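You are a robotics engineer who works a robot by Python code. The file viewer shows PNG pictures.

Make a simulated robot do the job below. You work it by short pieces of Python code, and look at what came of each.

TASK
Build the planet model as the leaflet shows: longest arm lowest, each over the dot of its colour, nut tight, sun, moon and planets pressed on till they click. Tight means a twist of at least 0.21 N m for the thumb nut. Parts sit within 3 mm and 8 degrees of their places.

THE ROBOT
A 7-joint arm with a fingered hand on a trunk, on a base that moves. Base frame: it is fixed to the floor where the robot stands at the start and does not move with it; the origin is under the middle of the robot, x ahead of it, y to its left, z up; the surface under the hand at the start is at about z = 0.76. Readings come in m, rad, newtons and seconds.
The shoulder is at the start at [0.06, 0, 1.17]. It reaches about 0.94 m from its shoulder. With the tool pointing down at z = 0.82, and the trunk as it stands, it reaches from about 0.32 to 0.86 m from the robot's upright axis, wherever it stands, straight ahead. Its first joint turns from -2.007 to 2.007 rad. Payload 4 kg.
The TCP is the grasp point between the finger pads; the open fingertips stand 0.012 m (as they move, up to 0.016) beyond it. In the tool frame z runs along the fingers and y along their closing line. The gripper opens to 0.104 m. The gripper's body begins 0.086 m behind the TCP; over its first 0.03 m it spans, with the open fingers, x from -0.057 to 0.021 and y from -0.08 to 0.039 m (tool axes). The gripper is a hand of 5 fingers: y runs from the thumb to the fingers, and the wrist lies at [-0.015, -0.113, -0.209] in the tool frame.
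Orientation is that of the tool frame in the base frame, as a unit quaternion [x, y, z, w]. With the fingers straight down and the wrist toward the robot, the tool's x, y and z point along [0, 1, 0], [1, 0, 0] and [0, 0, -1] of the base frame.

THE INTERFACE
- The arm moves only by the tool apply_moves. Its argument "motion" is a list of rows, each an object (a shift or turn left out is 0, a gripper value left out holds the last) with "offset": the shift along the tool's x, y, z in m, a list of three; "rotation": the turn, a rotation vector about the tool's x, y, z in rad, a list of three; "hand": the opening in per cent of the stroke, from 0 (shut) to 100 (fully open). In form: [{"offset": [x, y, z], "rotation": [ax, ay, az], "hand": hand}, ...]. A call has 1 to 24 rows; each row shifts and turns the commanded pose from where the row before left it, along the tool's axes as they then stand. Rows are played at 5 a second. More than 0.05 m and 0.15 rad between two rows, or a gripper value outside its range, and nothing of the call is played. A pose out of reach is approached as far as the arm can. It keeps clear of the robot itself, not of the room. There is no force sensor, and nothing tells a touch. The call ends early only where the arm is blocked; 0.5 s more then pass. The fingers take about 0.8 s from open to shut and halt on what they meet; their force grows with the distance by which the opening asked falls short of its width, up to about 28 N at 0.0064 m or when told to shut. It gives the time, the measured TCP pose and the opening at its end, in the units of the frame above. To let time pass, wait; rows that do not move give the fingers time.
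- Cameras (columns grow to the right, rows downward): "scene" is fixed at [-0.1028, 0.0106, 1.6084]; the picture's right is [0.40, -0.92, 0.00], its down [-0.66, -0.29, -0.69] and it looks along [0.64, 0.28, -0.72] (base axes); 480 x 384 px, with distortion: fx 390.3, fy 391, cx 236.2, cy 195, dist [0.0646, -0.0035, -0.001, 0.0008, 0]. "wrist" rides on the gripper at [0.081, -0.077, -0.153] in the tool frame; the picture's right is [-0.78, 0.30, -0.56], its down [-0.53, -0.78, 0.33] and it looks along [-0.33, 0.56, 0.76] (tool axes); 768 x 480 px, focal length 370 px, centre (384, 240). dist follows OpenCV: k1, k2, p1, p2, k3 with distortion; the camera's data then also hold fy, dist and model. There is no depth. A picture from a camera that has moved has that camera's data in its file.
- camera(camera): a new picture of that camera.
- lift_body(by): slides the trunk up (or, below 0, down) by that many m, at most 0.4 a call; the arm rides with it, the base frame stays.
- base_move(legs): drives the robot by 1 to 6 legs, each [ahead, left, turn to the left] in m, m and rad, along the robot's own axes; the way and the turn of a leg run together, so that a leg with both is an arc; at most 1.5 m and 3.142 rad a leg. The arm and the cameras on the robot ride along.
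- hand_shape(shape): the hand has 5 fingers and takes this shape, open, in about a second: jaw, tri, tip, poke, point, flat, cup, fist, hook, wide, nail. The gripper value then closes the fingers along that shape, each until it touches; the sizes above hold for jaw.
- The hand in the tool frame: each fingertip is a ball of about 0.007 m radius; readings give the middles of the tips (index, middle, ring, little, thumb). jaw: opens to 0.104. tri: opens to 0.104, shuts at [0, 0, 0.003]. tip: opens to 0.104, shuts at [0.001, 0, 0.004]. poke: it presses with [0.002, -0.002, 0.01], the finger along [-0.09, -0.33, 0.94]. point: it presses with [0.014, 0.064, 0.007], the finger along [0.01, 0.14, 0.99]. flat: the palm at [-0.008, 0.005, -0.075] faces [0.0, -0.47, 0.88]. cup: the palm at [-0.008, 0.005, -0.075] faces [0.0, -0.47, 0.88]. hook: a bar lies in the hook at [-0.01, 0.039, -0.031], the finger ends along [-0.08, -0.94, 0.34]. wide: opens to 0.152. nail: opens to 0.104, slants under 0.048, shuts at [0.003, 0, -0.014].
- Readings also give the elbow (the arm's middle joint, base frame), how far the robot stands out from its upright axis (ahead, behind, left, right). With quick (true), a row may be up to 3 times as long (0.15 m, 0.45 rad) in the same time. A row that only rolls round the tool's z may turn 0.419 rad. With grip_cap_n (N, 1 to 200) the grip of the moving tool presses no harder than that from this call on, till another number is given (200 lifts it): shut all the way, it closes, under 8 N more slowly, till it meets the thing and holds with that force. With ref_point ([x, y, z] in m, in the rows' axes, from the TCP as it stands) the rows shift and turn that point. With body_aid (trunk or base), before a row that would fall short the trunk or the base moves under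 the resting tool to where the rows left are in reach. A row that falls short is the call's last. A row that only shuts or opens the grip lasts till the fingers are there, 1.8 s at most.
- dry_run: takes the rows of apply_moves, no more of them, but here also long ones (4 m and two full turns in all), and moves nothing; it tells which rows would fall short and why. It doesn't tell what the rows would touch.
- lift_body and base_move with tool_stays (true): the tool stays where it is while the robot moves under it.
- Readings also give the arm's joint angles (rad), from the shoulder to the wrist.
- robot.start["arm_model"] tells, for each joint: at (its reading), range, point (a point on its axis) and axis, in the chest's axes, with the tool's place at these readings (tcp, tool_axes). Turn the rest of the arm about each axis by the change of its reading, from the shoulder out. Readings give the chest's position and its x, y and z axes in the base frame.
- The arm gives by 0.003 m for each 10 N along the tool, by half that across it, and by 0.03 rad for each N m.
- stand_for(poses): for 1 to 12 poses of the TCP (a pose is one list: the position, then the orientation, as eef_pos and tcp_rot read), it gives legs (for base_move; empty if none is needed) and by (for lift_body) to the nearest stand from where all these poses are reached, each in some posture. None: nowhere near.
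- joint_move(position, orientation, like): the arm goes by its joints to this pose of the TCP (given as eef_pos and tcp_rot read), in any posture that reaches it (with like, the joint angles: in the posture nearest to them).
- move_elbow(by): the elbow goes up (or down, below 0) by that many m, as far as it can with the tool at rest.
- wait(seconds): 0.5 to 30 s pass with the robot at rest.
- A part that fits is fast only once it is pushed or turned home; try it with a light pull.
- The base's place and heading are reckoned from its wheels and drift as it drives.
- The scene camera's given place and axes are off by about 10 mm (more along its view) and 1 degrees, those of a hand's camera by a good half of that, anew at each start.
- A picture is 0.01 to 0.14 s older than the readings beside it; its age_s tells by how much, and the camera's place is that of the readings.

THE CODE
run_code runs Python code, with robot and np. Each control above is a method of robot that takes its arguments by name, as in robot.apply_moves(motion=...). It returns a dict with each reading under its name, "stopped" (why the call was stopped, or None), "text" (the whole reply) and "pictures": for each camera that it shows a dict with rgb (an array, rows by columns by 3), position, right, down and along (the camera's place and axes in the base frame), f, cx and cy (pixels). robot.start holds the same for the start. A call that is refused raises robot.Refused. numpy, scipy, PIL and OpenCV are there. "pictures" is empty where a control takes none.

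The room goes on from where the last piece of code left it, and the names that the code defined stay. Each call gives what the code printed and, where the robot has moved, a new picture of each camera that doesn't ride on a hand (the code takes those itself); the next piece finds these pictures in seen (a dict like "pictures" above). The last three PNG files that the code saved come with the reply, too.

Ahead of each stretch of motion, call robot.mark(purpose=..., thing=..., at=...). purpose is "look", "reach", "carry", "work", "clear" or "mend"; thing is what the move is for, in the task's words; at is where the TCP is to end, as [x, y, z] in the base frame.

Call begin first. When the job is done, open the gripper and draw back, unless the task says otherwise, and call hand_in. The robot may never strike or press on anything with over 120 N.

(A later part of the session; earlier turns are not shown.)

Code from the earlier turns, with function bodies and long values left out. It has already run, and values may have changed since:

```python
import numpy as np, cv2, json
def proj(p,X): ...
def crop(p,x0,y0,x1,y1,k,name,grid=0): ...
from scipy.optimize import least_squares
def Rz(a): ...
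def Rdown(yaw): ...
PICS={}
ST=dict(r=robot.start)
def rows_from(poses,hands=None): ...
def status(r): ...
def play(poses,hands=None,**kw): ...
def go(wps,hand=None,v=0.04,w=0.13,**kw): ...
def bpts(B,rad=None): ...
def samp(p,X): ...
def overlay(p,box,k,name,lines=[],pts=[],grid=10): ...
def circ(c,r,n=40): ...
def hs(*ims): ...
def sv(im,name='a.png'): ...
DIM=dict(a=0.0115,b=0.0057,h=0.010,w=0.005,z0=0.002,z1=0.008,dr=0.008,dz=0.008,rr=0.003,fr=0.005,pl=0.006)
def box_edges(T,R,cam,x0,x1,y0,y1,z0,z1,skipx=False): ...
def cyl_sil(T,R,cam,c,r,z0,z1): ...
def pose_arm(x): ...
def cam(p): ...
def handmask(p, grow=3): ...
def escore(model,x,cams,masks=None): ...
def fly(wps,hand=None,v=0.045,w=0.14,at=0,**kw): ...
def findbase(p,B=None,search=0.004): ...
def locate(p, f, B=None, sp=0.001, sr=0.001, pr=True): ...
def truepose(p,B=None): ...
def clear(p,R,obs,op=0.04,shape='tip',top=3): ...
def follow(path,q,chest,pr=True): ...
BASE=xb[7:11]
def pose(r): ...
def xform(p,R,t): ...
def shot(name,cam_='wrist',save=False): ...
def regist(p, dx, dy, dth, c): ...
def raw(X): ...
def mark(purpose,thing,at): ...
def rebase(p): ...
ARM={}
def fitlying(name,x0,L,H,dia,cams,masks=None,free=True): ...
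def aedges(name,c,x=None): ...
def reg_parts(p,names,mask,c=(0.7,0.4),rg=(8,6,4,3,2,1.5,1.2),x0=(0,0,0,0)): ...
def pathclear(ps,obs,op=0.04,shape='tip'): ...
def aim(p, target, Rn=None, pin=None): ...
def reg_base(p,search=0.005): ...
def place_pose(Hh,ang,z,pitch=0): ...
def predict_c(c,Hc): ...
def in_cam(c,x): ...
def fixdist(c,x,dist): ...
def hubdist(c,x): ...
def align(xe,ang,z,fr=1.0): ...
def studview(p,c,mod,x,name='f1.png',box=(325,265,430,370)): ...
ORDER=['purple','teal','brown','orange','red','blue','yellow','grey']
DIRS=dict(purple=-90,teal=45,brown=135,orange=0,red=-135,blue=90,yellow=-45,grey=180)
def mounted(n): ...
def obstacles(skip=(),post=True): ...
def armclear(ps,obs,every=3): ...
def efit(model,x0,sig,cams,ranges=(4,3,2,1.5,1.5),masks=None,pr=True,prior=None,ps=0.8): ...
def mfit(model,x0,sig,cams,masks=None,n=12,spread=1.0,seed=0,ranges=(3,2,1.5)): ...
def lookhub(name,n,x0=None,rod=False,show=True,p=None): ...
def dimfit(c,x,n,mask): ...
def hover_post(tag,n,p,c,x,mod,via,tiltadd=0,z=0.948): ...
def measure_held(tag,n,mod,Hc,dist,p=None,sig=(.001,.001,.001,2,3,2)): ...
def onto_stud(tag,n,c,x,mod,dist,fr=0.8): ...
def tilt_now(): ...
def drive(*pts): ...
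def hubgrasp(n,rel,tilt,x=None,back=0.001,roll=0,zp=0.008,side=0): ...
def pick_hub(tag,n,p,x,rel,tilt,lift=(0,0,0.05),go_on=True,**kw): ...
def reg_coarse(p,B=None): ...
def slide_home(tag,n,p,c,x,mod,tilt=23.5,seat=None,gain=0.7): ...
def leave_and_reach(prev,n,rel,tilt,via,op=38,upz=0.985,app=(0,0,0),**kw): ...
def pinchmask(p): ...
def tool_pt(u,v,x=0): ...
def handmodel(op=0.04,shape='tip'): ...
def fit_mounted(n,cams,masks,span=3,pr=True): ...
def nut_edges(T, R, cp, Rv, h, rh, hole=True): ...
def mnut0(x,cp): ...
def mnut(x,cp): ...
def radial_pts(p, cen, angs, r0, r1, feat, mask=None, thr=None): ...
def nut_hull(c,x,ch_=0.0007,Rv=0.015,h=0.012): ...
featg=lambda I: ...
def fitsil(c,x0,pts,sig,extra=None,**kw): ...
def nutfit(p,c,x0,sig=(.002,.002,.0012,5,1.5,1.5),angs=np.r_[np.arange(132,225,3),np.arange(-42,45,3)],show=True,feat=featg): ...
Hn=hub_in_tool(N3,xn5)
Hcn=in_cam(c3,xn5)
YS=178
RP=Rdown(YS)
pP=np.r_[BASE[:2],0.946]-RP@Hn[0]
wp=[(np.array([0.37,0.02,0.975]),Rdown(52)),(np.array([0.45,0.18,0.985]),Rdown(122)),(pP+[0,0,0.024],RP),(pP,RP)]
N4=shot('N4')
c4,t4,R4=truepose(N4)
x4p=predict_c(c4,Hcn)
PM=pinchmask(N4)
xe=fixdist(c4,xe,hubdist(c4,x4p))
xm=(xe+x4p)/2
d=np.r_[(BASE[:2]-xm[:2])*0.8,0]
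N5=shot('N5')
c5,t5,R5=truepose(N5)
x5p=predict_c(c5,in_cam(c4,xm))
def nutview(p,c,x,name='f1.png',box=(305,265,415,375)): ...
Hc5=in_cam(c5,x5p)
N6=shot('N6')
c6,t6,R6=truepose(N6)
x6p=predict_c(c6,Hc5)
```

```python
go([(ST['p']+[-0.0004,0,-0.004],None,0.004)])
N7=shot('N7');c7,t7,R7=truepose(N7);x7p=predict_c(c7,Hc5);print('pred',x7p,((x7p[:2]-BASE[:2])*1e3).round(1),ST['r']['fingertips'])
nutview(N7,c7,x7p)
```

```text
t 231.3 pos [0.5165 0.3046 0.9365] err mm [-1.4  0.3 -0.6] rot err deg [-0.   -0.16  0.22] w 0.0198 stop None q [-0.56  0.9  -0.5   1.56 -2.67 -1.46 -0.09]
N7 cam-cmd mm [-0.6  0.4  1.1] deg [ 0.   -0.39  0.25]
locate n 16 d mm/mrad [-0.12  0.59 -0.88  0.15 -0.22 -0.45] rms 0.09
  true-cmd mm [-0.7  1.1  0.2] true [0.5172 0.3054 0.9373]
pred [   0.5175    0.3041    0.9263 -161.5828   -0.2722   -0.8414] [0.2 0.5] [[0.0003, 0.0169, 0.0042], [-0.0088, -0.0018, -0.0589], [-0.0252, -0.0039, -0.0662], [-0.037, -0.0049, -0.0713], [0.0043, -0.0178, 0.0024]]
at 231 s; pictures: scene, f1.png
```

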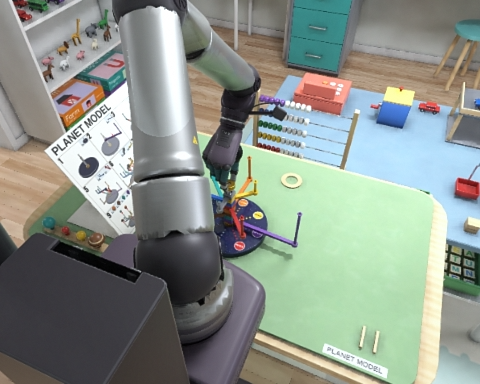

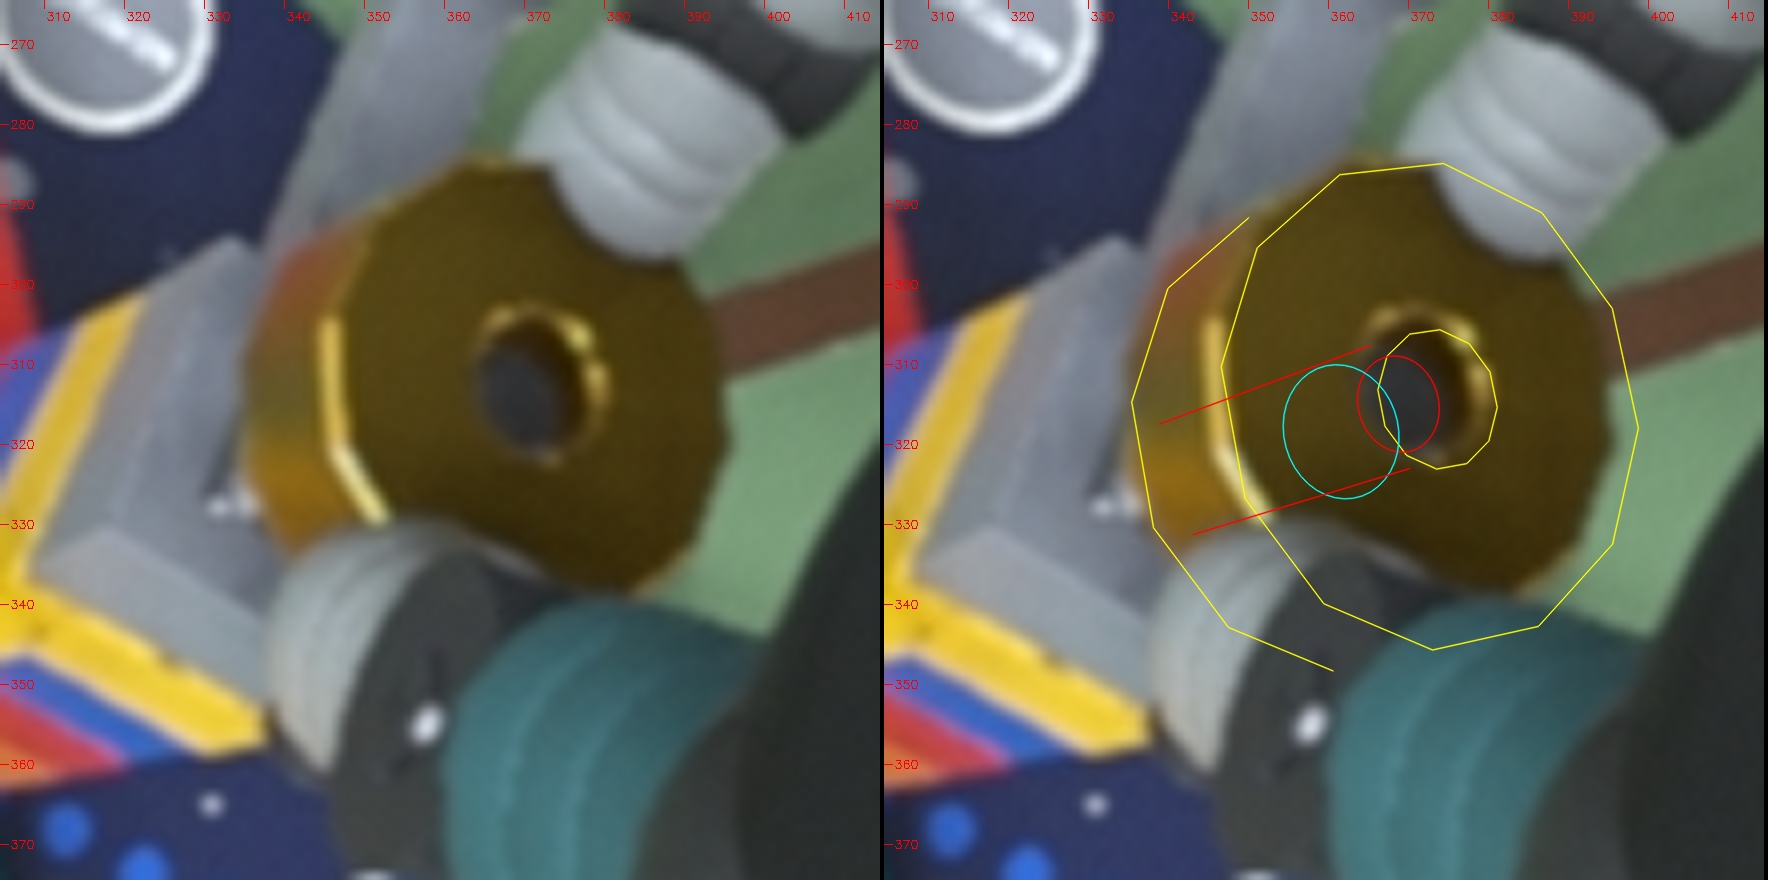

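```python
def onstud(p,c,z0,yaw0,span=6,show=True,pm=None,sig=(.0003,.0003,.002,4,1.5,1.5)):
    pm=pinchmask(p) if pm is None else pm;res=[]
    for dy in np.arange(-span,span+.1,3):
        for dz in (-0.002,0,0.002):
            x0=np.r_[BASE[:2],z0,yaw0,0,0];x=efit(mnut,x0+[0,0,dz,dy,0,0],sig,[c],masks=[pm],ranges=(3,2,1.5),pr=False,prior=x0);res.append((escore(mnut,x,[c],[pm]),x))
    res.sort(key=lambda a:-a[0]);x=res[0][1];print('nut on stud',x,[int(a[0]) for a in res[:4]])
    if show: nutview(p,c,x)
    return x
x7=onstud(N7,c7,0.925,-168)
print('in true tool frame',R7.T@(x7[:3]-t7)*1e3, 'dist',hubdist(c7,x7))
for nm,p_,c_,t_,R_ in (('N6',N6,c6,t6,R6),('N5',N5,c5,t5,R5),('N4',N4,c4,t4,R4)):
    xx=efit(mnut,predict_c(c_,Hc5),[.003,.003,.003,3,2,2],[c_],masks=[PM],ranges=(2,1.5,1.2));print(nm,R_.T@(xx[:3]-t_)*1e3,hubdist(c_,xx))
```

```text
nut on stud [   0.517     0.3035    0.9245 -169.2025    1.6196    1.9829] [37, 37, 36, 36]
in true tool frame [ 1.8918  0.2674 12.8308] dist 0.19008218879071834
fit [   0.5164    0.3047    0.9275 -161.7406   -0.3071   -0.6893] sd [0.0003 0.0003 0.0006 1.0235 0.6478 0.4342] med 0.15 66
N6 [ 0.379   1.2797 13.8151] 0.1916123199442619
fit [   0.515     0.306     0.9322 -161.273    -0.367    -2.1593] sd [0.0003 0.0003 0.0005 0.9869 0.6361 0.4007] med 0.16 67
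N5 [-0.7867  1.9216 15.1406] 0.19331372403079183
fit [   0.514     0.3063    0.9412 -161.7044   -0.8702   -2.3291] sd [0.0002 0.0002 0.0004 0.9344 0.6139 0.391 ] med 0.16 69
N4 [-0.7839  2.1681 15.1877] 0.19341719746810337
at 231 s; pictures: f1.png
```

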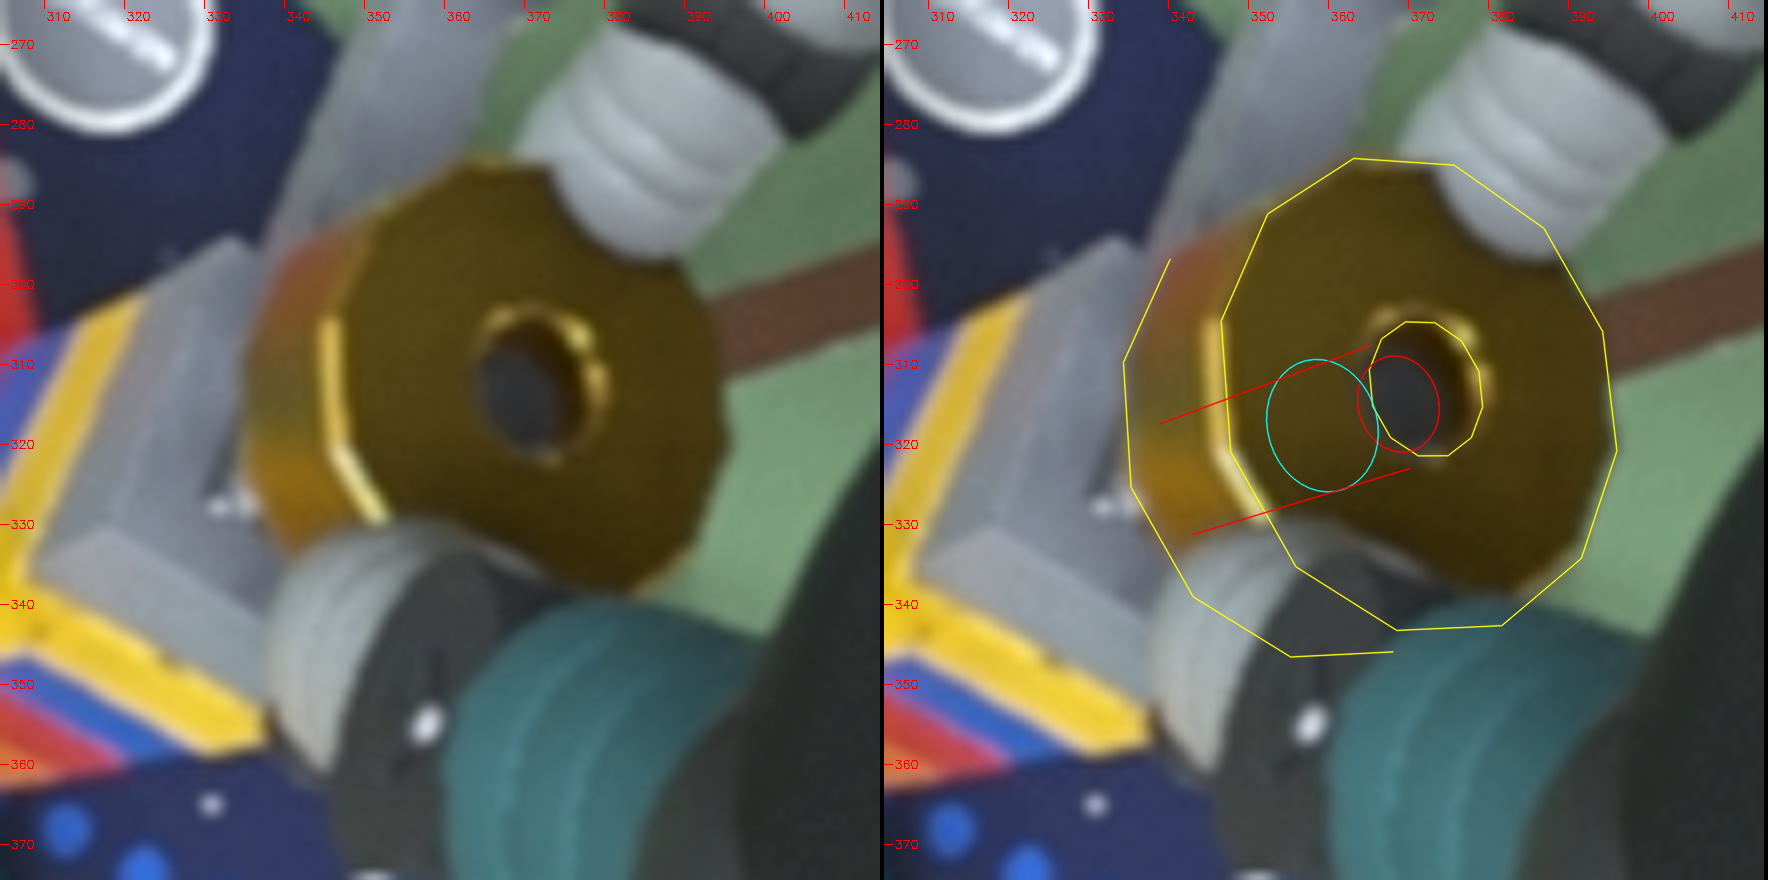

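```python
NC=np.array([0.0006,0.0,0.0])
e=np.r_[BASE[:2]-(t7+R7@NC)[:2],0];print(e*1e3)
go([(ST['p']+e*0.9+[0,0,-0.003],None,0.004)])
N8=shot('N8');c8,t8,R8=truepose(N8);print(ST['r']['fingertips'])
x8=onstud(N8,c8,0.923,-166);print('in true tool frame',R8.T@(x8[:3]-t8)*1e3)
```

```text
[ 0.0848 -1.2286  0.    ]
t 231.8 pos [0.5178 0.3046 0.9349] err mm [-0.2  1.4  0.8] rot err deg [-0.   -0.16  0.22] w 0.0198 stop None q [-0.58  0.92 -0.53  1.56 -2.65 -1.46 -0.1 ]
N8 cam-cmd mm [-0.   1.8 -1.8] deg [ 0.05 -0.35  0.24]
locate n 16 d mm/mrad [-0.56 -0.02  2.34  0.08  0.15 -0.1 ] rms 0.09
  true-cmd mm [-0.6  1.8  0.6] true [0.5174 0.305  0.9347]
[[0.0003, 0.0169, 0.0042], [-0.0088, -0.0018, -0.0589], [-0.0252, -0.0039, -0.0662], [-0.037, -0.0049, -0.0713], [0.0027, -0.0176, 0.0027]]
nut on stud [   0.5171    0.3035    0.9217 -167.9642    1.2595    2.068 ] [39, 39, 39, 37]
in true tool frame [ 1.4603  0.2965 12.9622]
at 232 s; pictures: scene, f1.png
```

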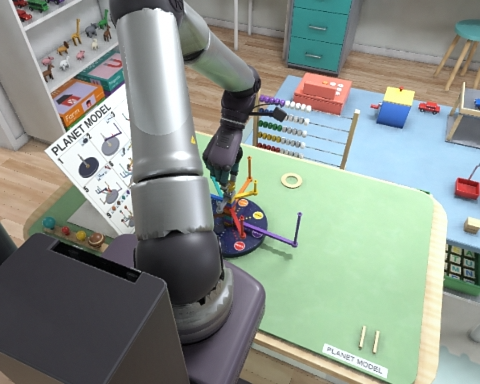

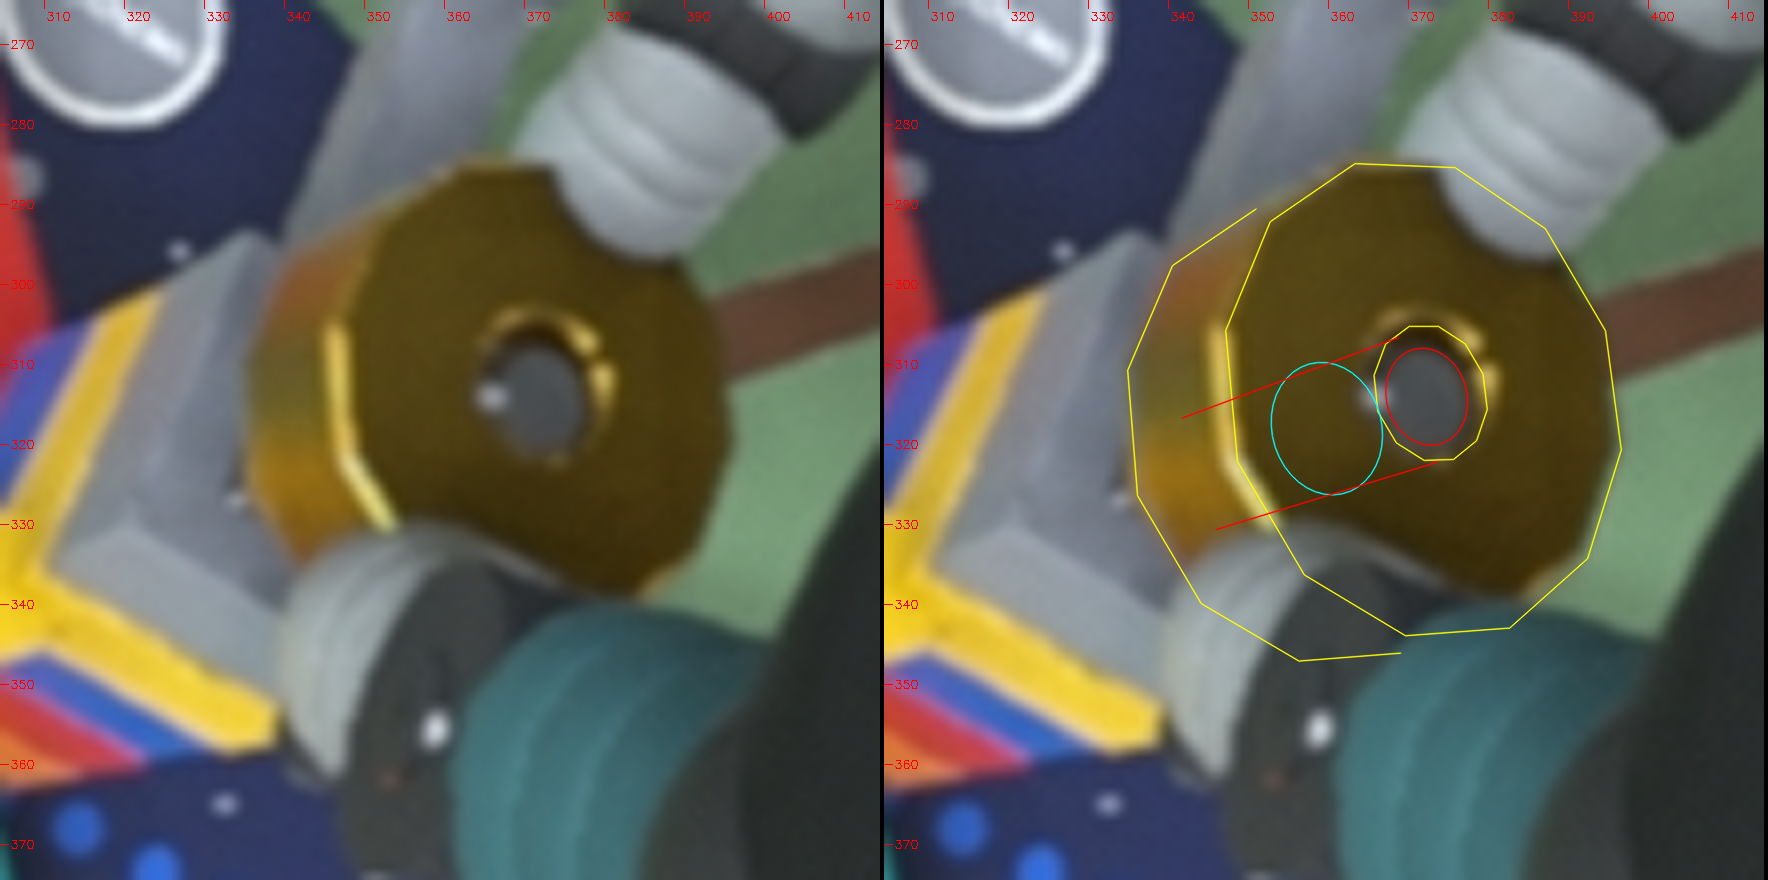

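```python
t,R_=t8,R8;xk=x8
for k in range(5):
    e=np.r_[BASE[:2]-(t+R_@NC)[:2],0]*0.6
    go([(ST['p']+e+[0,0,-0.004],None,0.004)])
    P=shot('N9_%d'%k);c,t,R_=truepose(P);xk=onstud(P,c,t[2]-0.0125,xk[3],span=3);print('in tool',R_.T@(xk[:3]-t)*1e3,ST['r']['fingertips'][0],ST['r']['fingertips'][4])
    if (t-P['cp'])[2]>0.0017 or (t-xk[:3])[2]<0.0115: break
```

```text
t 232.6 pos [0.518  0.3032 0.9302] err mm [0.1 0.5 0.1] rot err deg [-0.   -0.16  0.22] w 0.0199 stop None q [-0.58  0.92 -0.53  1.56 -2.65 -1.45 -0.11]
N9_0 cam-cmd mm [-1.2  0.5  1.6] deg [ 0.11 -0.39  0.15]
locate n 16 d mm/mrad [ 0.03  0.12 -0.57 -0.03 -0.43  0.7 ] rms 0.09
  true-cmd mm [-1.2  0.6  1. ] true [0.5167 0.3033 0.9311]
nut on stud [   0.5171    0.3035    0.9187 -166.8848    1.5811    1.5922] [35, 35, 35, 34]
in tool [-0.1843 -0.2822 12.3317] [0.001, 0.0171, 0.0035] [-0.0012, -0.0187, 0.0033]
t 233.4 pos [0.5173 0.3044 0.9259] err mm [-1.   1.2 -0.2] rot err deg [-0.   -0.16  0.22] w 0.0199 stop None q [-0.58  0.93 -0.52  1.56 -2.64 -1.45 -0.11]
N9_1 cam-cmd mm [-3.   1.6 -0.9] deg [-0.04 -0.4   0.19]
locate n 16 d mm/mrad [ 1.43 -0.67  1.06 -0.02 -0.41  0.06] rms 0.09
  true-cmd mm [-1.5  0.9  0.2] true [0.5168 0.3041 0.9263]
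nut on stud [   0.5172    0.3036    0.9146 -166.7525    1.4917    2.1002] [37, 37, 36, 35]
in tool [ 0.4816 -0.3117 11.6887] [0.001, 0.0171, 0.0035] [-0.0012, -0.0187, 0.0033]
t 234.5 pos [0.5179 0.3051 0.9213] err mm [-0.7  1.9 -0.8] rot err deg [-0.   -0.16  0.22] w 0.0199 stop None q [-0.58  0.94 -0.52  1.55 -2.64 -1.44 -0.11]
N9_2 cam-cmd mm [-2.   0.7 -1.3] deg [ 0.08 -0.38  0.33]
locate n 18 d mm/mrad [ 0.75  0.27  0.93 -0.26  0.15 -1.91] rms 0.13
  true-cmd mm [-1.1  1.1 -0.4] true [0.5175 0.3043 0.9217]
nut on stud [   0.5172    0.3036    0.9093 -165.1806    1.1874    2.2446] [44, 44, 44, 36]
in tool [ 0.6817  0.3516 12.4222] [0.001, 0.0171, 0.0035] [0.0001, -0.0175, 0.0028]
t 235.0 pos [0.5186 0.3049 0.9197] err mm [0.1 1.8 1.6] rot err deg [-0.   -0.16  0.22] w 0.0199 stop None q [-0.58  0.95 -0.52  1.55 -2.64 -1.44 -0.11]
N9_3 cam-cmd mm [-1.2  1.   1.7] deg [-0.07 -0.26  0.19]
locate n 18 d mm/mrad [ 0.43  0.51 -0.35  0.27 -0.49  0.22] rms 0.1
  true-cmd mm [-0.7  1.5  1.3] true [0.5178 0.3047 0.9194]
nut on stud [   0.5173    0.3038    0.9071 -162.9806    0.1869    2.5361] [42, 41, 41, 32]
in tool [ 0.8772  0.5253 12.269 ] [0.001, 0.0171, 0.0035] [0.0001, -0.0175, 0.0028]
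t 235.7 pos [0.5166 0.3037 0.9189] err mm [-1.6  0.9  4.8] rot err deg [ 0.08 -0.08  0.22] w 0.0199 stop None q [-0.58  0.96 -0.52  1.55 -2.64 -1.44 -0.11]
N9_4 cam-cmd mm [-1.1  1.2  3.6] deg [ 0.05 -0.31  0.32]
locate n 17 d mm/mrad [ 0.52  0.26  0.9   0.11 -0.13 -1.12] rms 0.11
  true-cmd mm [-0.5  1.6  4.5] true [0.5177 0.3044 0.9186]
nut on stud [   0.5172    0.3038    0.907  -161.9409    0.4739    2.4418] [42, 42, 42, 31]
in tool [ 0.7075  0.5041 11.5762] [0.001, 0.0171, 0.0035] [0.0001, -0.0175, 0.0028]
at 236 s; pictures: scene, f1.png
```

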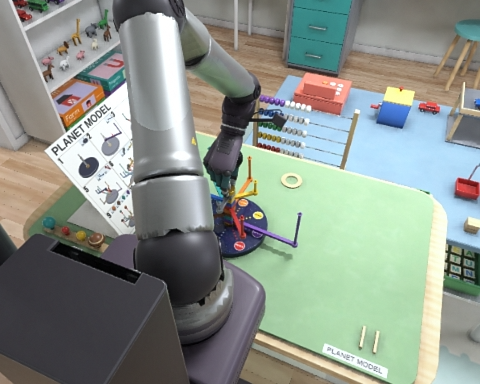

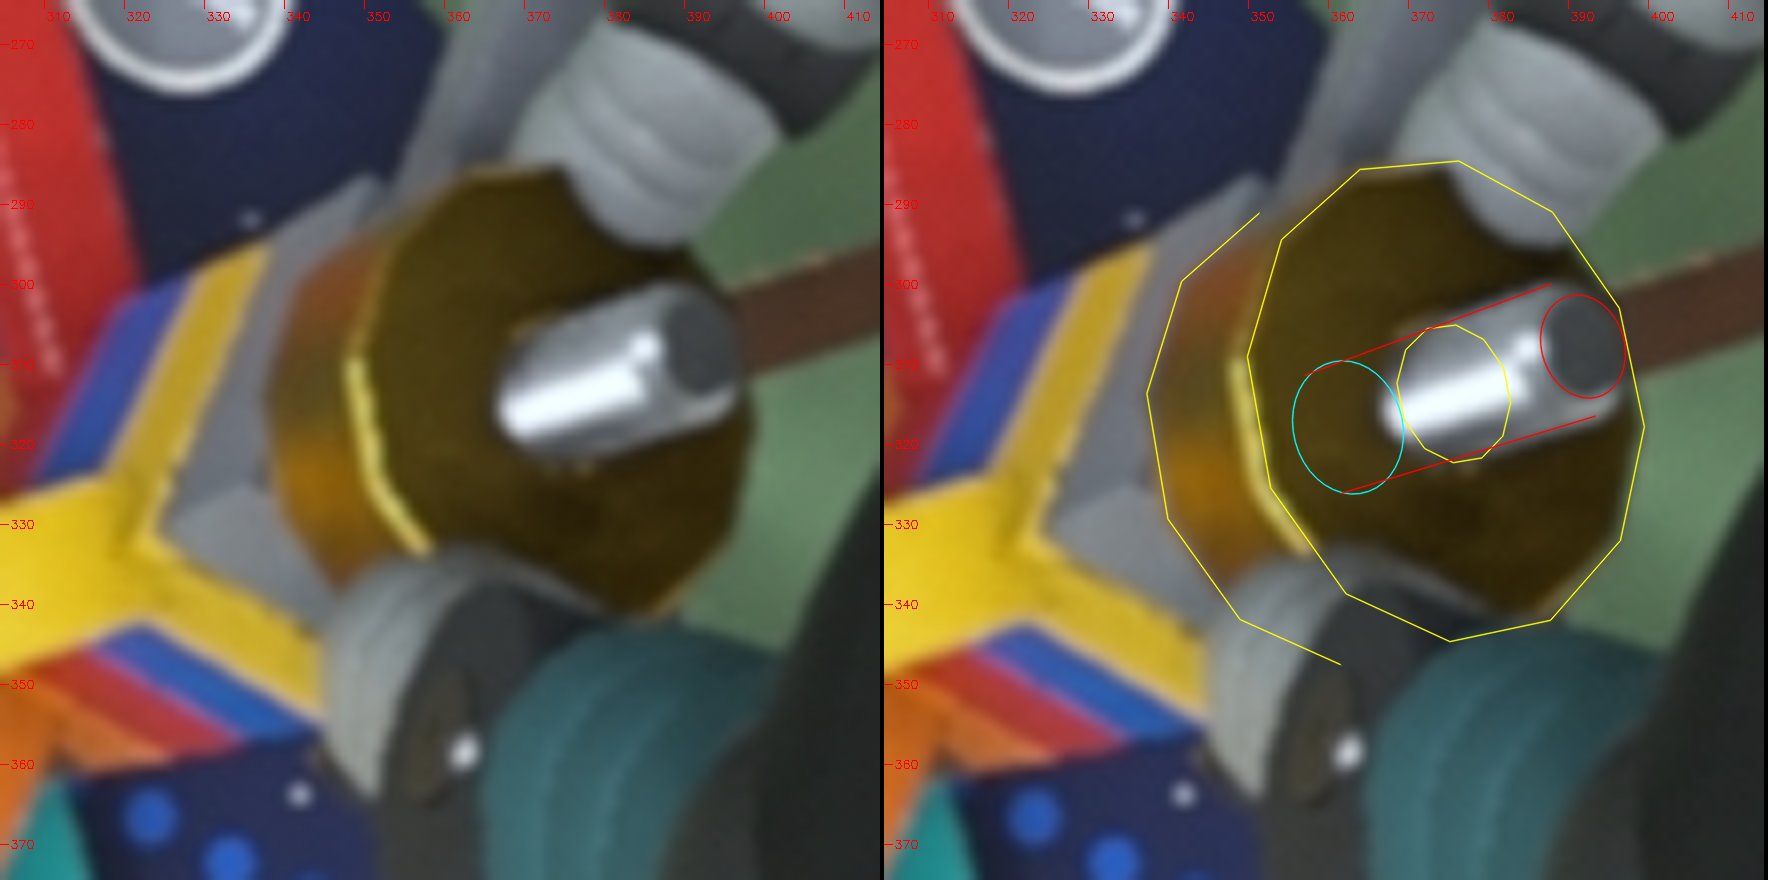

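```python
SCR=dict(yaw=178.0,err=np.array([-0.0009,0.0012]),turn=0.0)
def screwpose(yaw,z):
    R=Rdown(yaw);return np.r_[BASE[:2]-(R@NC)[:2]-SCR['err'],z],R
def screw(dyaw,z1,step=8.4,hand=None,zfirst=None,**kw):
    n=int(np.ceil(abs(dyaw)/step));z0=ST['p'][2] if zfirst is None else zfirst
    ps=[screwpose(SCR['yaw']+dyaw*k/n,z0+(z1-z0)*k/n) for k in range(1,n+1)]
    r=play(ps,None if hand is None else [hand]+[None]*(n-1),**kw);SCR['yaw']+=dyaw;return r
def basechk(p):
    f=findbase(p);P3=bpts(BASE);ids=list(f);uv=np.array([f[i] for i in ids]);c=cam(p);c3_=np.r_[BASE[:2],0]
    def res(x):
        R=Rz(x[2]);return np.r_[(proj(c,(P3[ids]-c3_)@R.T+c3_+[x[0],x[1],x[3]])-uv).ravel()/0.15,x[3]/0.002]
    s=least_squares(res,np.zeros(4),loss='soft_l1',x_scale=[1e-3,1e-3,.1,1e-3]);return s.x
def screwlook(tag,xk,dy,span=6):
    P=shot(tag);c,t,R_=truepose(P);xk=onstud(P,c,t[2]-0.012,xk[3]+dy,span=span)
    hy=np.degrees(np.arctan2(R_[1,1],R_[0,1]))
    print('nut in tool',(R_.T@(xk[:3]-t)*1e3).round(1),'hand yaw true-cmd',round((hy-SCR['yaw']+180)%360-180,2),'nut-hand',round((xk[3]-hy)%30,1),ST['r']['fingertips'][0],ST['r']['fingertips'][4])
    return P,c,t,R_,xk
print((xk[3]-178)%30)
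screw(-90,0.9168,zfirst=0.9160)
P,c,t,R_,xk=screwlook('N10',xk,-90)
```

```text
20.059072213630486
t 238.4 pos [0.5185 0.3038 0.9185] err mm [-0.3  1.5  1.7] rot err deg [0.23 0.11 0.05] w 0.0199 stop None q [-0.44  0.8  -0.59  1.96 -1.8  -1.11  0.55]
N10 cam-cmd mm [-0.4  1.3  0.6] deg [0.14 0.02 0.02]
locate n 15 d mm/mrad [ 0.01 -0.69  1.14  0.05 -0.44  1.04] rms 0.09
  true-cmd mm [-0.4  0.7  1.8] true [0.5184 0.3031 0.9186]
nut on stud [   0.5173    0.3036    0.9065 -253.1121    0.0107   -0.329 ] [37, 36, 36, 36]
nut in tool [ 1.1  0.4 12.1] hand yaw true-cmd 0.08 nut-hand 18.8 [0.001, 0.0171, 0.0035] [0.0011, -0.018, 0.0027]
at 238 s; pictures: scene, f1.png
```

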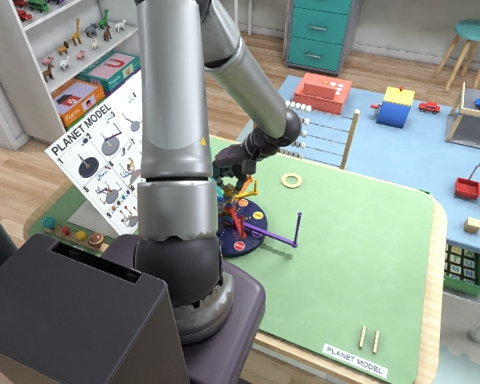

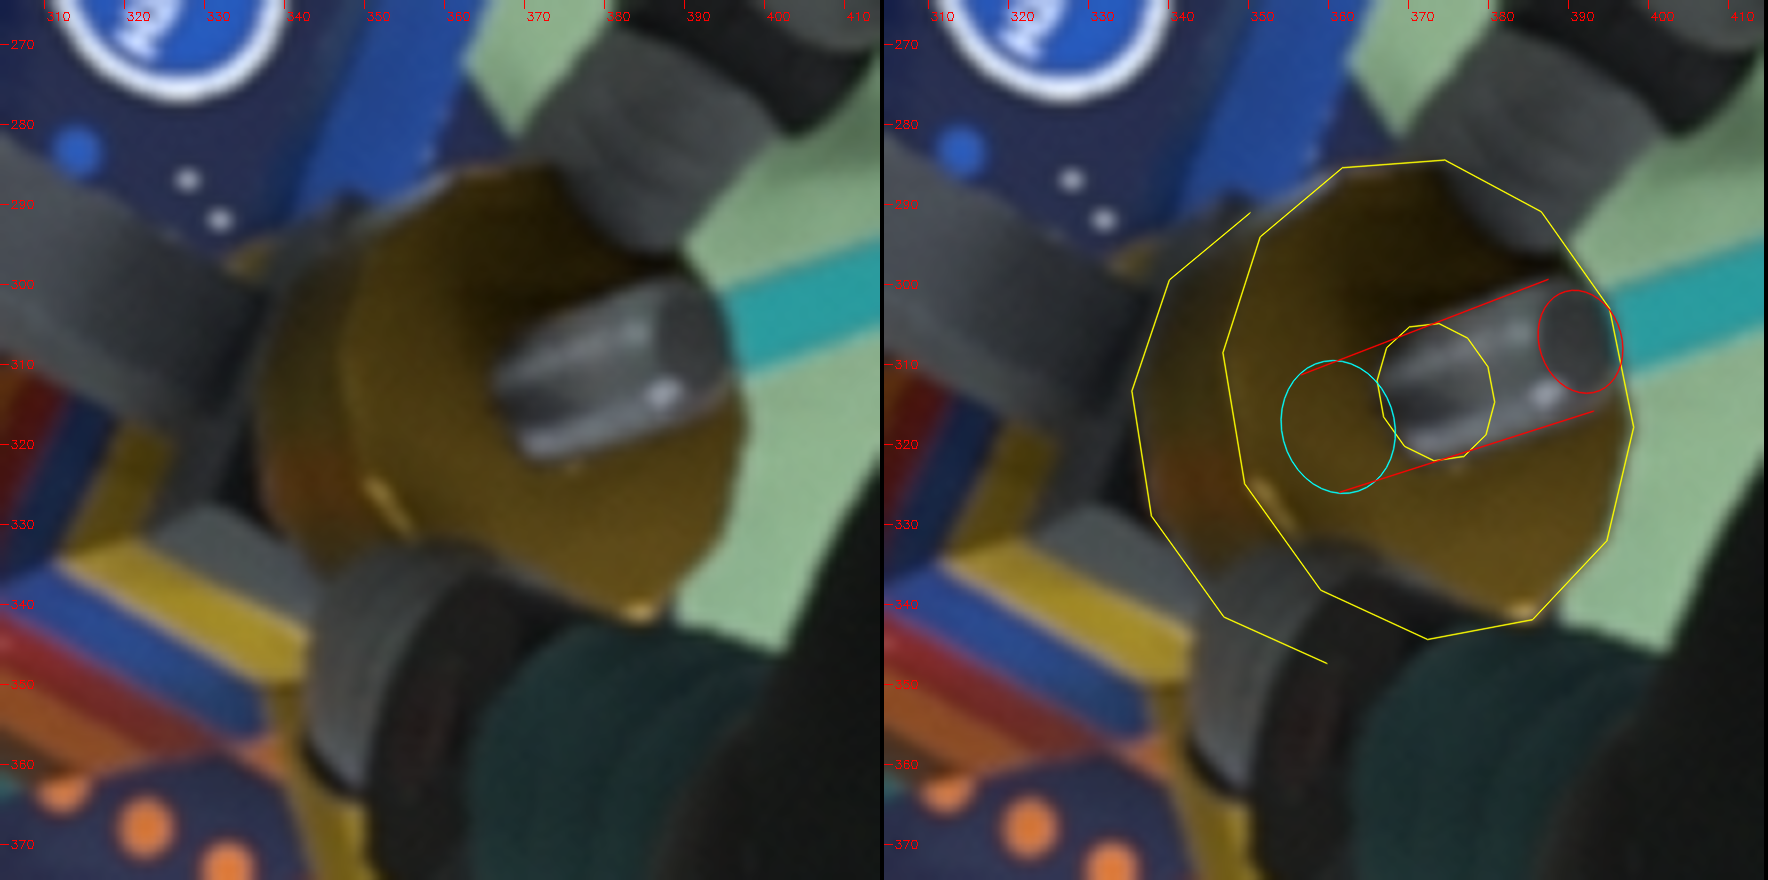

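```python
SCR['err']=np.array([-0.0007,0.0009])
screw(-105,0.9164)
P,c,t,R_,xk=screwlook('N11',xk,-105);print(basechk(P))
screw(-105,0.9160)
P,c,t,R_,xk=screwlook('N12',xk,-105);print(basechk(P))
```

```text
t 241.6 pos [0.5174 0.3023 0.9177] err mm [-0.4  0.2  1.3] rot err deg [ 0.14 -0.18  0.17] w 0.0199 stop None q [-1.11  0.75 -0.77  2.3  -0.02 -0.19  0.93]
N11 cam-cmd mm [-1.3  1.9  0.7] deg [0.28 0.09 0.19]
locate n 12 d mm/mrad [ 0.19 -0.98  1.11 -1.05  0.12  0.48] rms 0.19
  true-cmd mm [-1.   0.8  2. ] true [0.5168 0.3028 0.9184]
nut on stud [   0.5175    0.3035    0.9066 -356.5485    0.8521    1.5313] [43, 43, 43, 43]
nut in tool [ 0.8  0.5 11.8] hand yaw true-cmd 0.21 nut-hand 20.2 [0.001, 0.0171, 0.0035] [0.0, -0.0181, 0.003]
[-0.0002  0.0012 -0.0442 -0.0012]
t 244.9 pos [0.5176 0.3036 0.9173] err mm [0.1 0.6 1.3] rot err deg [ 0.11 -0.03 -0.05] w 0.0196 stop None q [-1.16  1.19 -1.07  1.68  0.55  1.3   2.06]
N12 cam-cmd mm [-0.3  1.4  2.5] deg [ 0.38 -0.11 -0.04]
locate n 12 d mm/mrad [-0.91 -0.05 -0.64 -0.56  0.45 -0.58] rms 0.17
  true-cmd mm [-1.3  1.3  2. ] true [0.5162 0.3043 0.918 ]
nut on stud [   0.5172    0.3036    0.9064 -462.5134    0.0669    2.4158] [47, 47, 47, 46]
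nut in tool [ 1.2  0.1 11.6] hand yaw true-cmd -0.07 nut-hand 19.6 [0.001, 0.0171, 0.0035] [0.0005, -0.0171, 0.0034]
[0.001  0.0001 0.0572 0.0005]
at 245 s; pictures: scene, f1.png
```

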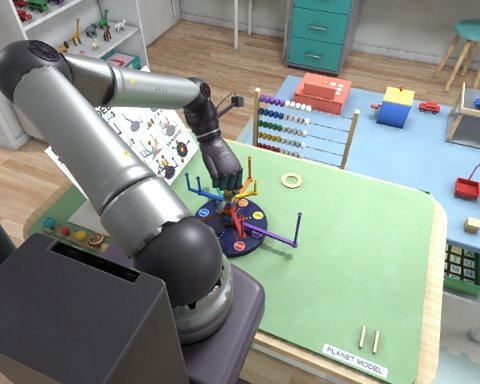

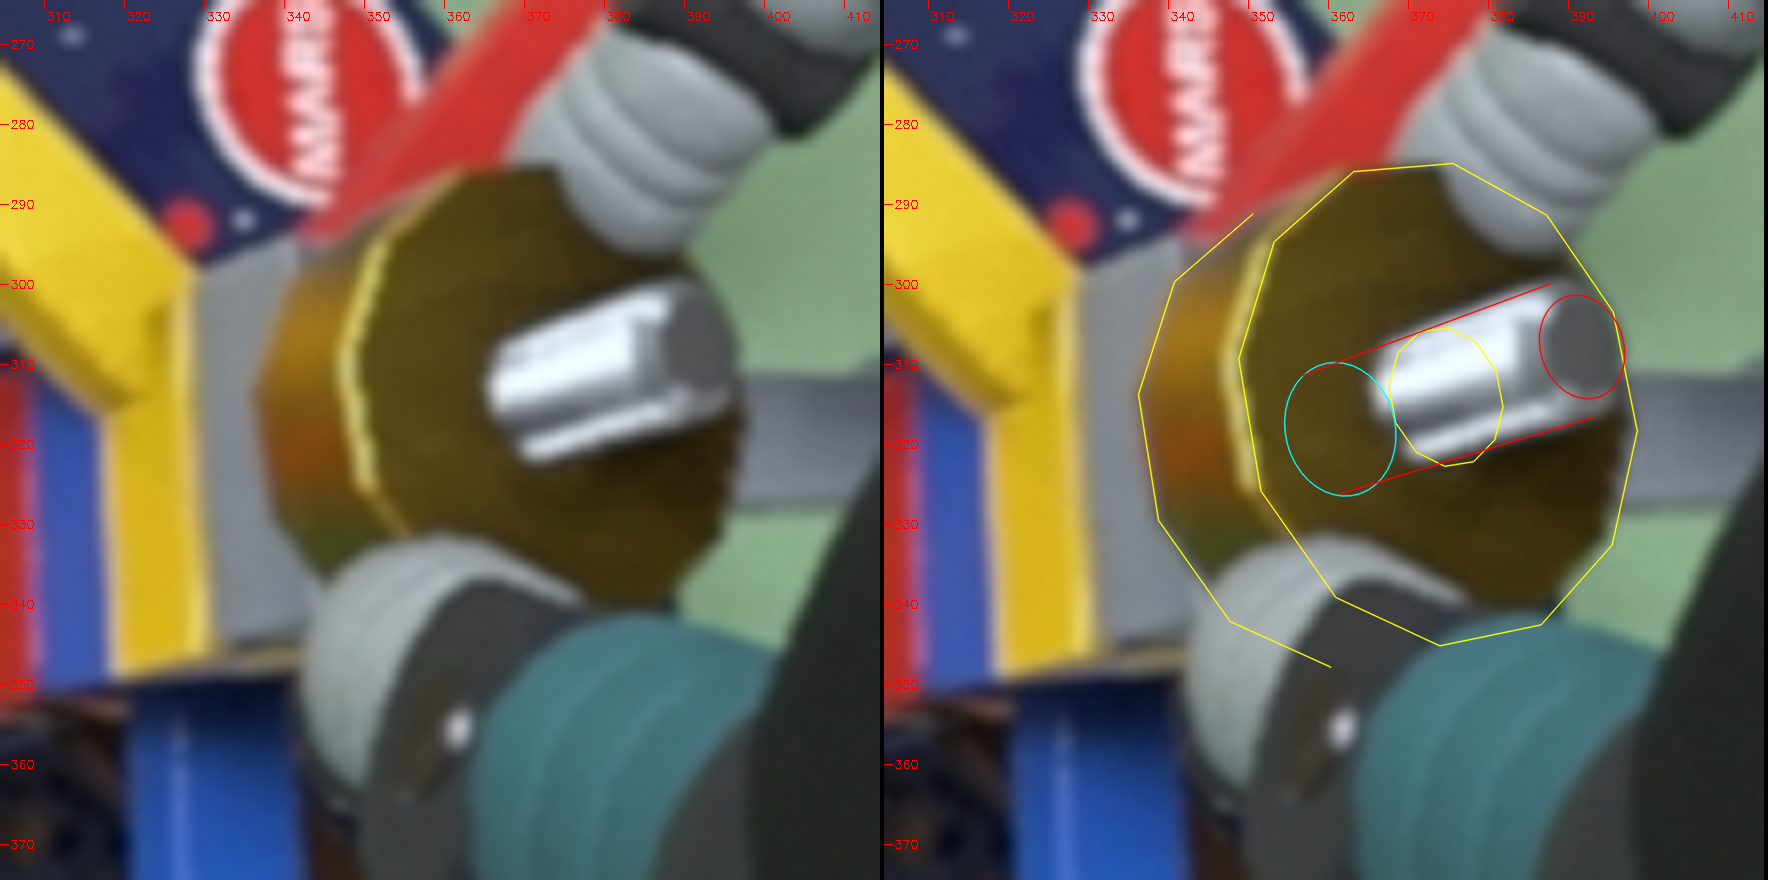

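```python
print(ST['r']['text'])
ob=obstacles();ob.pop('post')
for op in (0.040,0.045,0.05):
    print(op,min(clear(*screwpose(y,0.9152),ob,op,top=1)[0]+(y,) for y in range(-180,180,6)))
ps=[screwpose(SCR['yaw']-a,0.916) for a in (10,20,30,40,50)];print(armclear(ps,ob,1))
def zfromstud(p,c):
    # height of the nut's top from where the stud comes out of it
    zs=np.arange(0.910,0.924,0.0001);d=c['position'][:2]-BASE[:2];d/=np.linalg.norm(d);n=np.array([-d[1],d[0]]);out=[]
    for a in np.radians([-50,-35,-20,0,20,35,50]):
        o=BASE[:2]+0.0039*(np.cos(a)*d+np.sin(a)*n);I=samp(c,np.c_[np.tile(o,(len(zs),1)),zs]);f=I[:,2];g=np.gradient(cv2.GaussianBlur(f[:,None],(1,0),sigmaX=0.1,sigmaY=4).ravel());out.append(zs[np.argmax(g)])
    return np.median(out),np.round(out,4)
for n in ('N9_3','N9_4','N10','N11','N12'):
    f=findbase(PICS[n]);c_,_=locate(PICS[n],f);print(n,zfromstud(PICS[n],c_))
```

```text
time: 244.9
eef_pos: [0.5202, 0.3024, 0.9173]
tcp_rot: [0.961, -0.276, 0.0, -0.001]
gripper_width: 0.0196
shape: tip
fingertips: [[0.001, 0.0171, 0.0035], [-0.0088, -0.0018, -0.0589], [-0.0248, -0.0044, -0.0645], [-0.037, -0.0049, -0.0713], [0.0005, -0.0171, 0.0034]]
joint angles: [-1.159, 1.192, -1.066, 1.679, 0.55, 1.3, 2.061]
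elbow: [0.2737, 0.5017, 1.301]
joints allow a turn about the tool's z of: [1.571, -6.283]
trunk travel left (down, up): [-0.75, 0.24]
robot x, y, heading: [0.0864, 0.2022, 0.001]
stands out: [0.532, 0.276, 0.379, 0.276]
chest position: [0.0863, 0.2057, 1.1696]
chest axes: [[1.0, -0.0021, -0.0014], [0.0021, 1.0, -0.002], [0.0014, 0.002, 1.0]]
0.04 (5, 'index', 'greybar', -180)
0.045 (3, 'index', 'greyrod0', 174)
0.05 (1, 'index', 'greyrod0', 174)
([(148, 'orangerod0', 4), (148, 'orangerod0', 4)], 'joint margin', np.float64(0.35), array([-0.91,  1.24, -1.06,  1.53,  0.84,  1.66,  2.63]))
locate n 18 d mm/mrad [ 0.43  0.51 -0.35  0.27 -0.49  0.22] rms 0.1
N9_3 (np.float64(0.9177999999999992), array([0.9206, 0.9213, 0.9181, 0.9178, 0.9178, 0.9177, 0.9172]))
locate n 17 d mm/mrad [ 0.52  0.26  0.9   0.11 -0.13 -1.12] rms 0.11
N9_4 (np.float64(0.9177999999999992), array([0.9201, 0.9177, 0.918 , 0.9178, 0.9179, 0.9177, 0.9172]))
locate n 15 d mm/mrad [ 0.01 -0.69  1.14  0.05 -0.44  1.04] rms 0.09
N10 (np.float64(0.9178999999999992), array([0.9168, 0.9177, 0.9179, 0.9186, 0.9183, 0.9179, 0.9174]))
locate n 12 d mm/mrad [ 0.19 -0.98  1.11 -1.05  0.12  0.48] rms 0.19
N11 (np.float64(0.919199999999999), array([0.9193, 0.9201, 0.9206, 0.9161, 0.9167, 0.9187, 0.9192]))
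locate n 12 d mm/mrad [-0.91 -0.05 -0.64 -0.56  0.45 -0.58] rms 0.17
N12 (np.float64(0.9171999999999992), array([0.917 , 0.9168, 0.9172, 0.9173, 0.9175, 0.918 , 0.9172]))
at 245 s; pictures: none, as the robot has not moved
```

```python
SCR['err']=np.array([-0.0010,0.0011])
screw(-30,0.9160)
def windback(deg,z,op=38,step=10.5):
    # open, come to the middle height of the nut and roll back about the tool's own axis
    R=ST['R'];p=np.r_[BASE[:2]-SCR['err'],z]
    play([(ST['p'],R)],[op])
    n=int(np.ceil(deg/step));y0=SCR['yaw']
    ps=[(p,Rdown(y0+4))]+[(p,Rdown(y0+4+(deg-8)*k/n)) for k in range(1,n+1)]+[screwpose(y0+deg,z)]
    rows=rows_from(ps)
    for r_ in rows[1:-1]: r_['offset']=[0,0,0];r_['rotation']=[0,0,r_['rotation'][2]]
    h=(len(rows)+1)//2 if len(rows)>24 else 24
    for i in range(0,len(rows),h):
        r=robot.apply_moves(motion=rows[i:i+h]);ST['r']=r;ST['p'],ST['R']=ps[min(i+h,len(ps))-1]
        assert not r['stopped'] and 'short' not in r['text'],r['text']
    SCR['yaw']+=deg;status(r)
windback(330,0.9160)
P=shot('N13');c,t,R_=truepose(P);print(ST['r']['fingertips'])
xk=onstud(P,c,0.906,xk[3]-30+360,span=6,pm=handmask(P,0));hy=np.degrees(np.arctan2(R_[1,1],R_[0,1]))
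print('nut in tool',(R_.T@(xk[:3]-t)*1e3).round(1),'nut-hand',round((xk[3]-hy)%30,1),zfromstud(P,c),basechk(P))
```

```text
t 246.3 pos [0.5181 0.3036 0.9172] err mm [0.1 0.6 1.2] rot err deg [-0.06 -0.1  -0.01] w 0.0197 stop None q [-1.01  1.23 -1.07  1.57  0.71  1.56  2.39]
t 247.8 pos [0.5179 0.3037 0.9161] err mm [-0.1  0.7  0.1] rot err deg [-0.1   0.06 -0.16] w 0.0413 stop None q [-1.01  1.24 -1.07  1.57  0.72  1.55  2.4 ]
t 255.8 pos [0.5168 0.3039 0.916 ] err mm [-1.5  0.9 -0. ] rot err deg [ 0.24  0.08 -0.43] w 0.0412 stop None q [-0.58  0.96 -0.53  1.55 -2.62 -1.44 -0.12]
N13 cam-cmd mm [-1.2 -0.   0.2] deg [ 0.27 -0.07 -0.14]
locate n 15 d mm/mrad [ 0.26  1.28  0.85 -0.18 -0.03 -1.54] rms 0.1
  true-cmd mm [-0.8  1.4  1. ] true [0.5175 0.3044 0.917 ]
[[-0.0002, 0.0264, 0.0042], [-0.0094, -0.0032, -0.0465], [-0.0249, -0.0064, -0.0558], [-0.0347, -0.0088, -0.0621], [-0.0001, -0.0277, 0.0032]]
nut on stud [   0.5173    0.3037    0.9058 -132.5169   -0.1679    2.562 ] [60, 60, 59, 59]
nut in tool [ 0.8  0.2 11.2] nut-hand 19.7 (np.float64(0.9165999999999993), array([0.9188, 0.9167, 0.9165, 0.9166, 0.9166, 0.9164, 0.9163])) [-0.0004 -0.0013  0.1068 -0.0009]
at 256 s; pictures: scene, f1.png
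```

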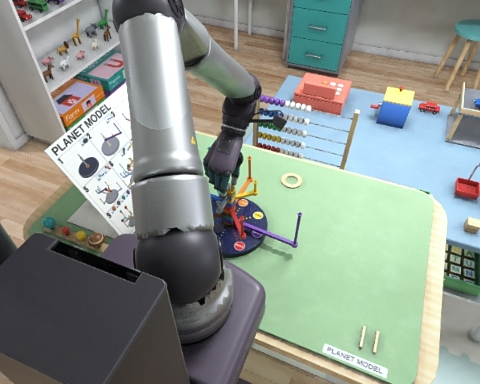

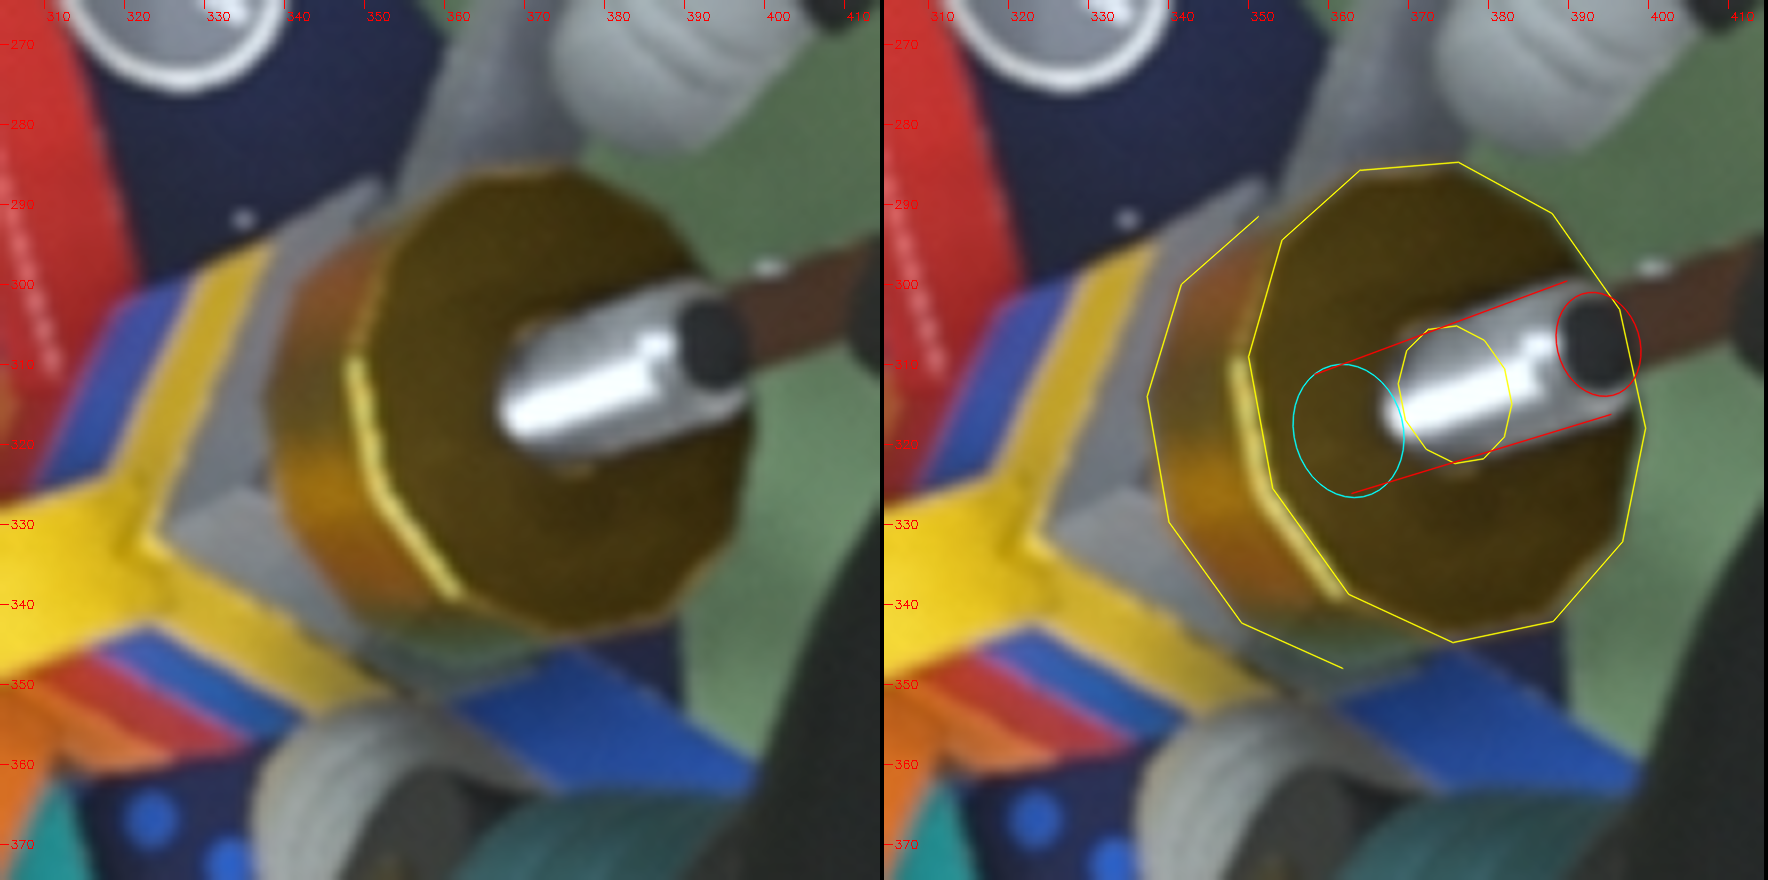

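```python
def stackview(p,c,zs,box=(290,265,410,375),k=8):
    E=[]
    for n,z in zip(ORDER,zs):
        x=np.r_[BASE[:2],z,BASE[3]+DIRS[n],0,0];T,R=pose_arm(x);Rh=R@Rz(45 if ARM[n]['dia'] else 0)
        E+=box_edges(T,Rh,c['position'],-DIM['a'],DIM['a'],-DIM['a'],DIM['a'],0,0.012)
    return overlay(c,box,k,None,E)
def hubz(p,c,n,z0,pm):
    def m(y,cp):
        x=np.r_[BASE[:2]+y[4:6],y[0],BASE[3]+DIRS[n]+y[1],y[2],y[3]];T,R=pose_arm(x);Rh=R@Rz(45 if ARM[n]['dia'] else 0)
        return box_edges(T,Rh,cp,-DIM['a'],DIM['a'],-DIM['a'],DIM['a'],0,0.012)
    return efit(m,[z0,0,0,0,0,0],[.002,1,.5,.5,.0002,.0002],[c],masks=[pm],ranges=(2,1.5,1.2),pr=False)
ims=[]
for n in ('N4','N9_4','N13'):
    p=PICS[n];c_,_=locate(p,findbase(p));ims.append(stackview(p,c_,[0.801,0.814,0.827,0.840,0.853,0.866,0.879,0.892],box=(270,265,370,385),k=6))
sv(hs(*ims),'f1.png')
ims=[crop(PICS[n],270,265,370,385,6,None,10) for n in ('N4','N9_4','N13')];sv(hs(*ims),'f2.png')
```

```text
locate n 16 d mm/mrad [ 0.71  0.9   0.13  0.06 -0.25 -1.27] rms 0.09
locate n 17 d mm/mrad [ 0.52  0.26  0.9   0.11 -0.13 -1.12] rms 0.11
locate n 15 d mm/mrad [ 0.26  1.28  0.85 -0.18 -0.03 -1.54] rms 0.1
at 256 s; pictures: f1.png, f2.png
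```

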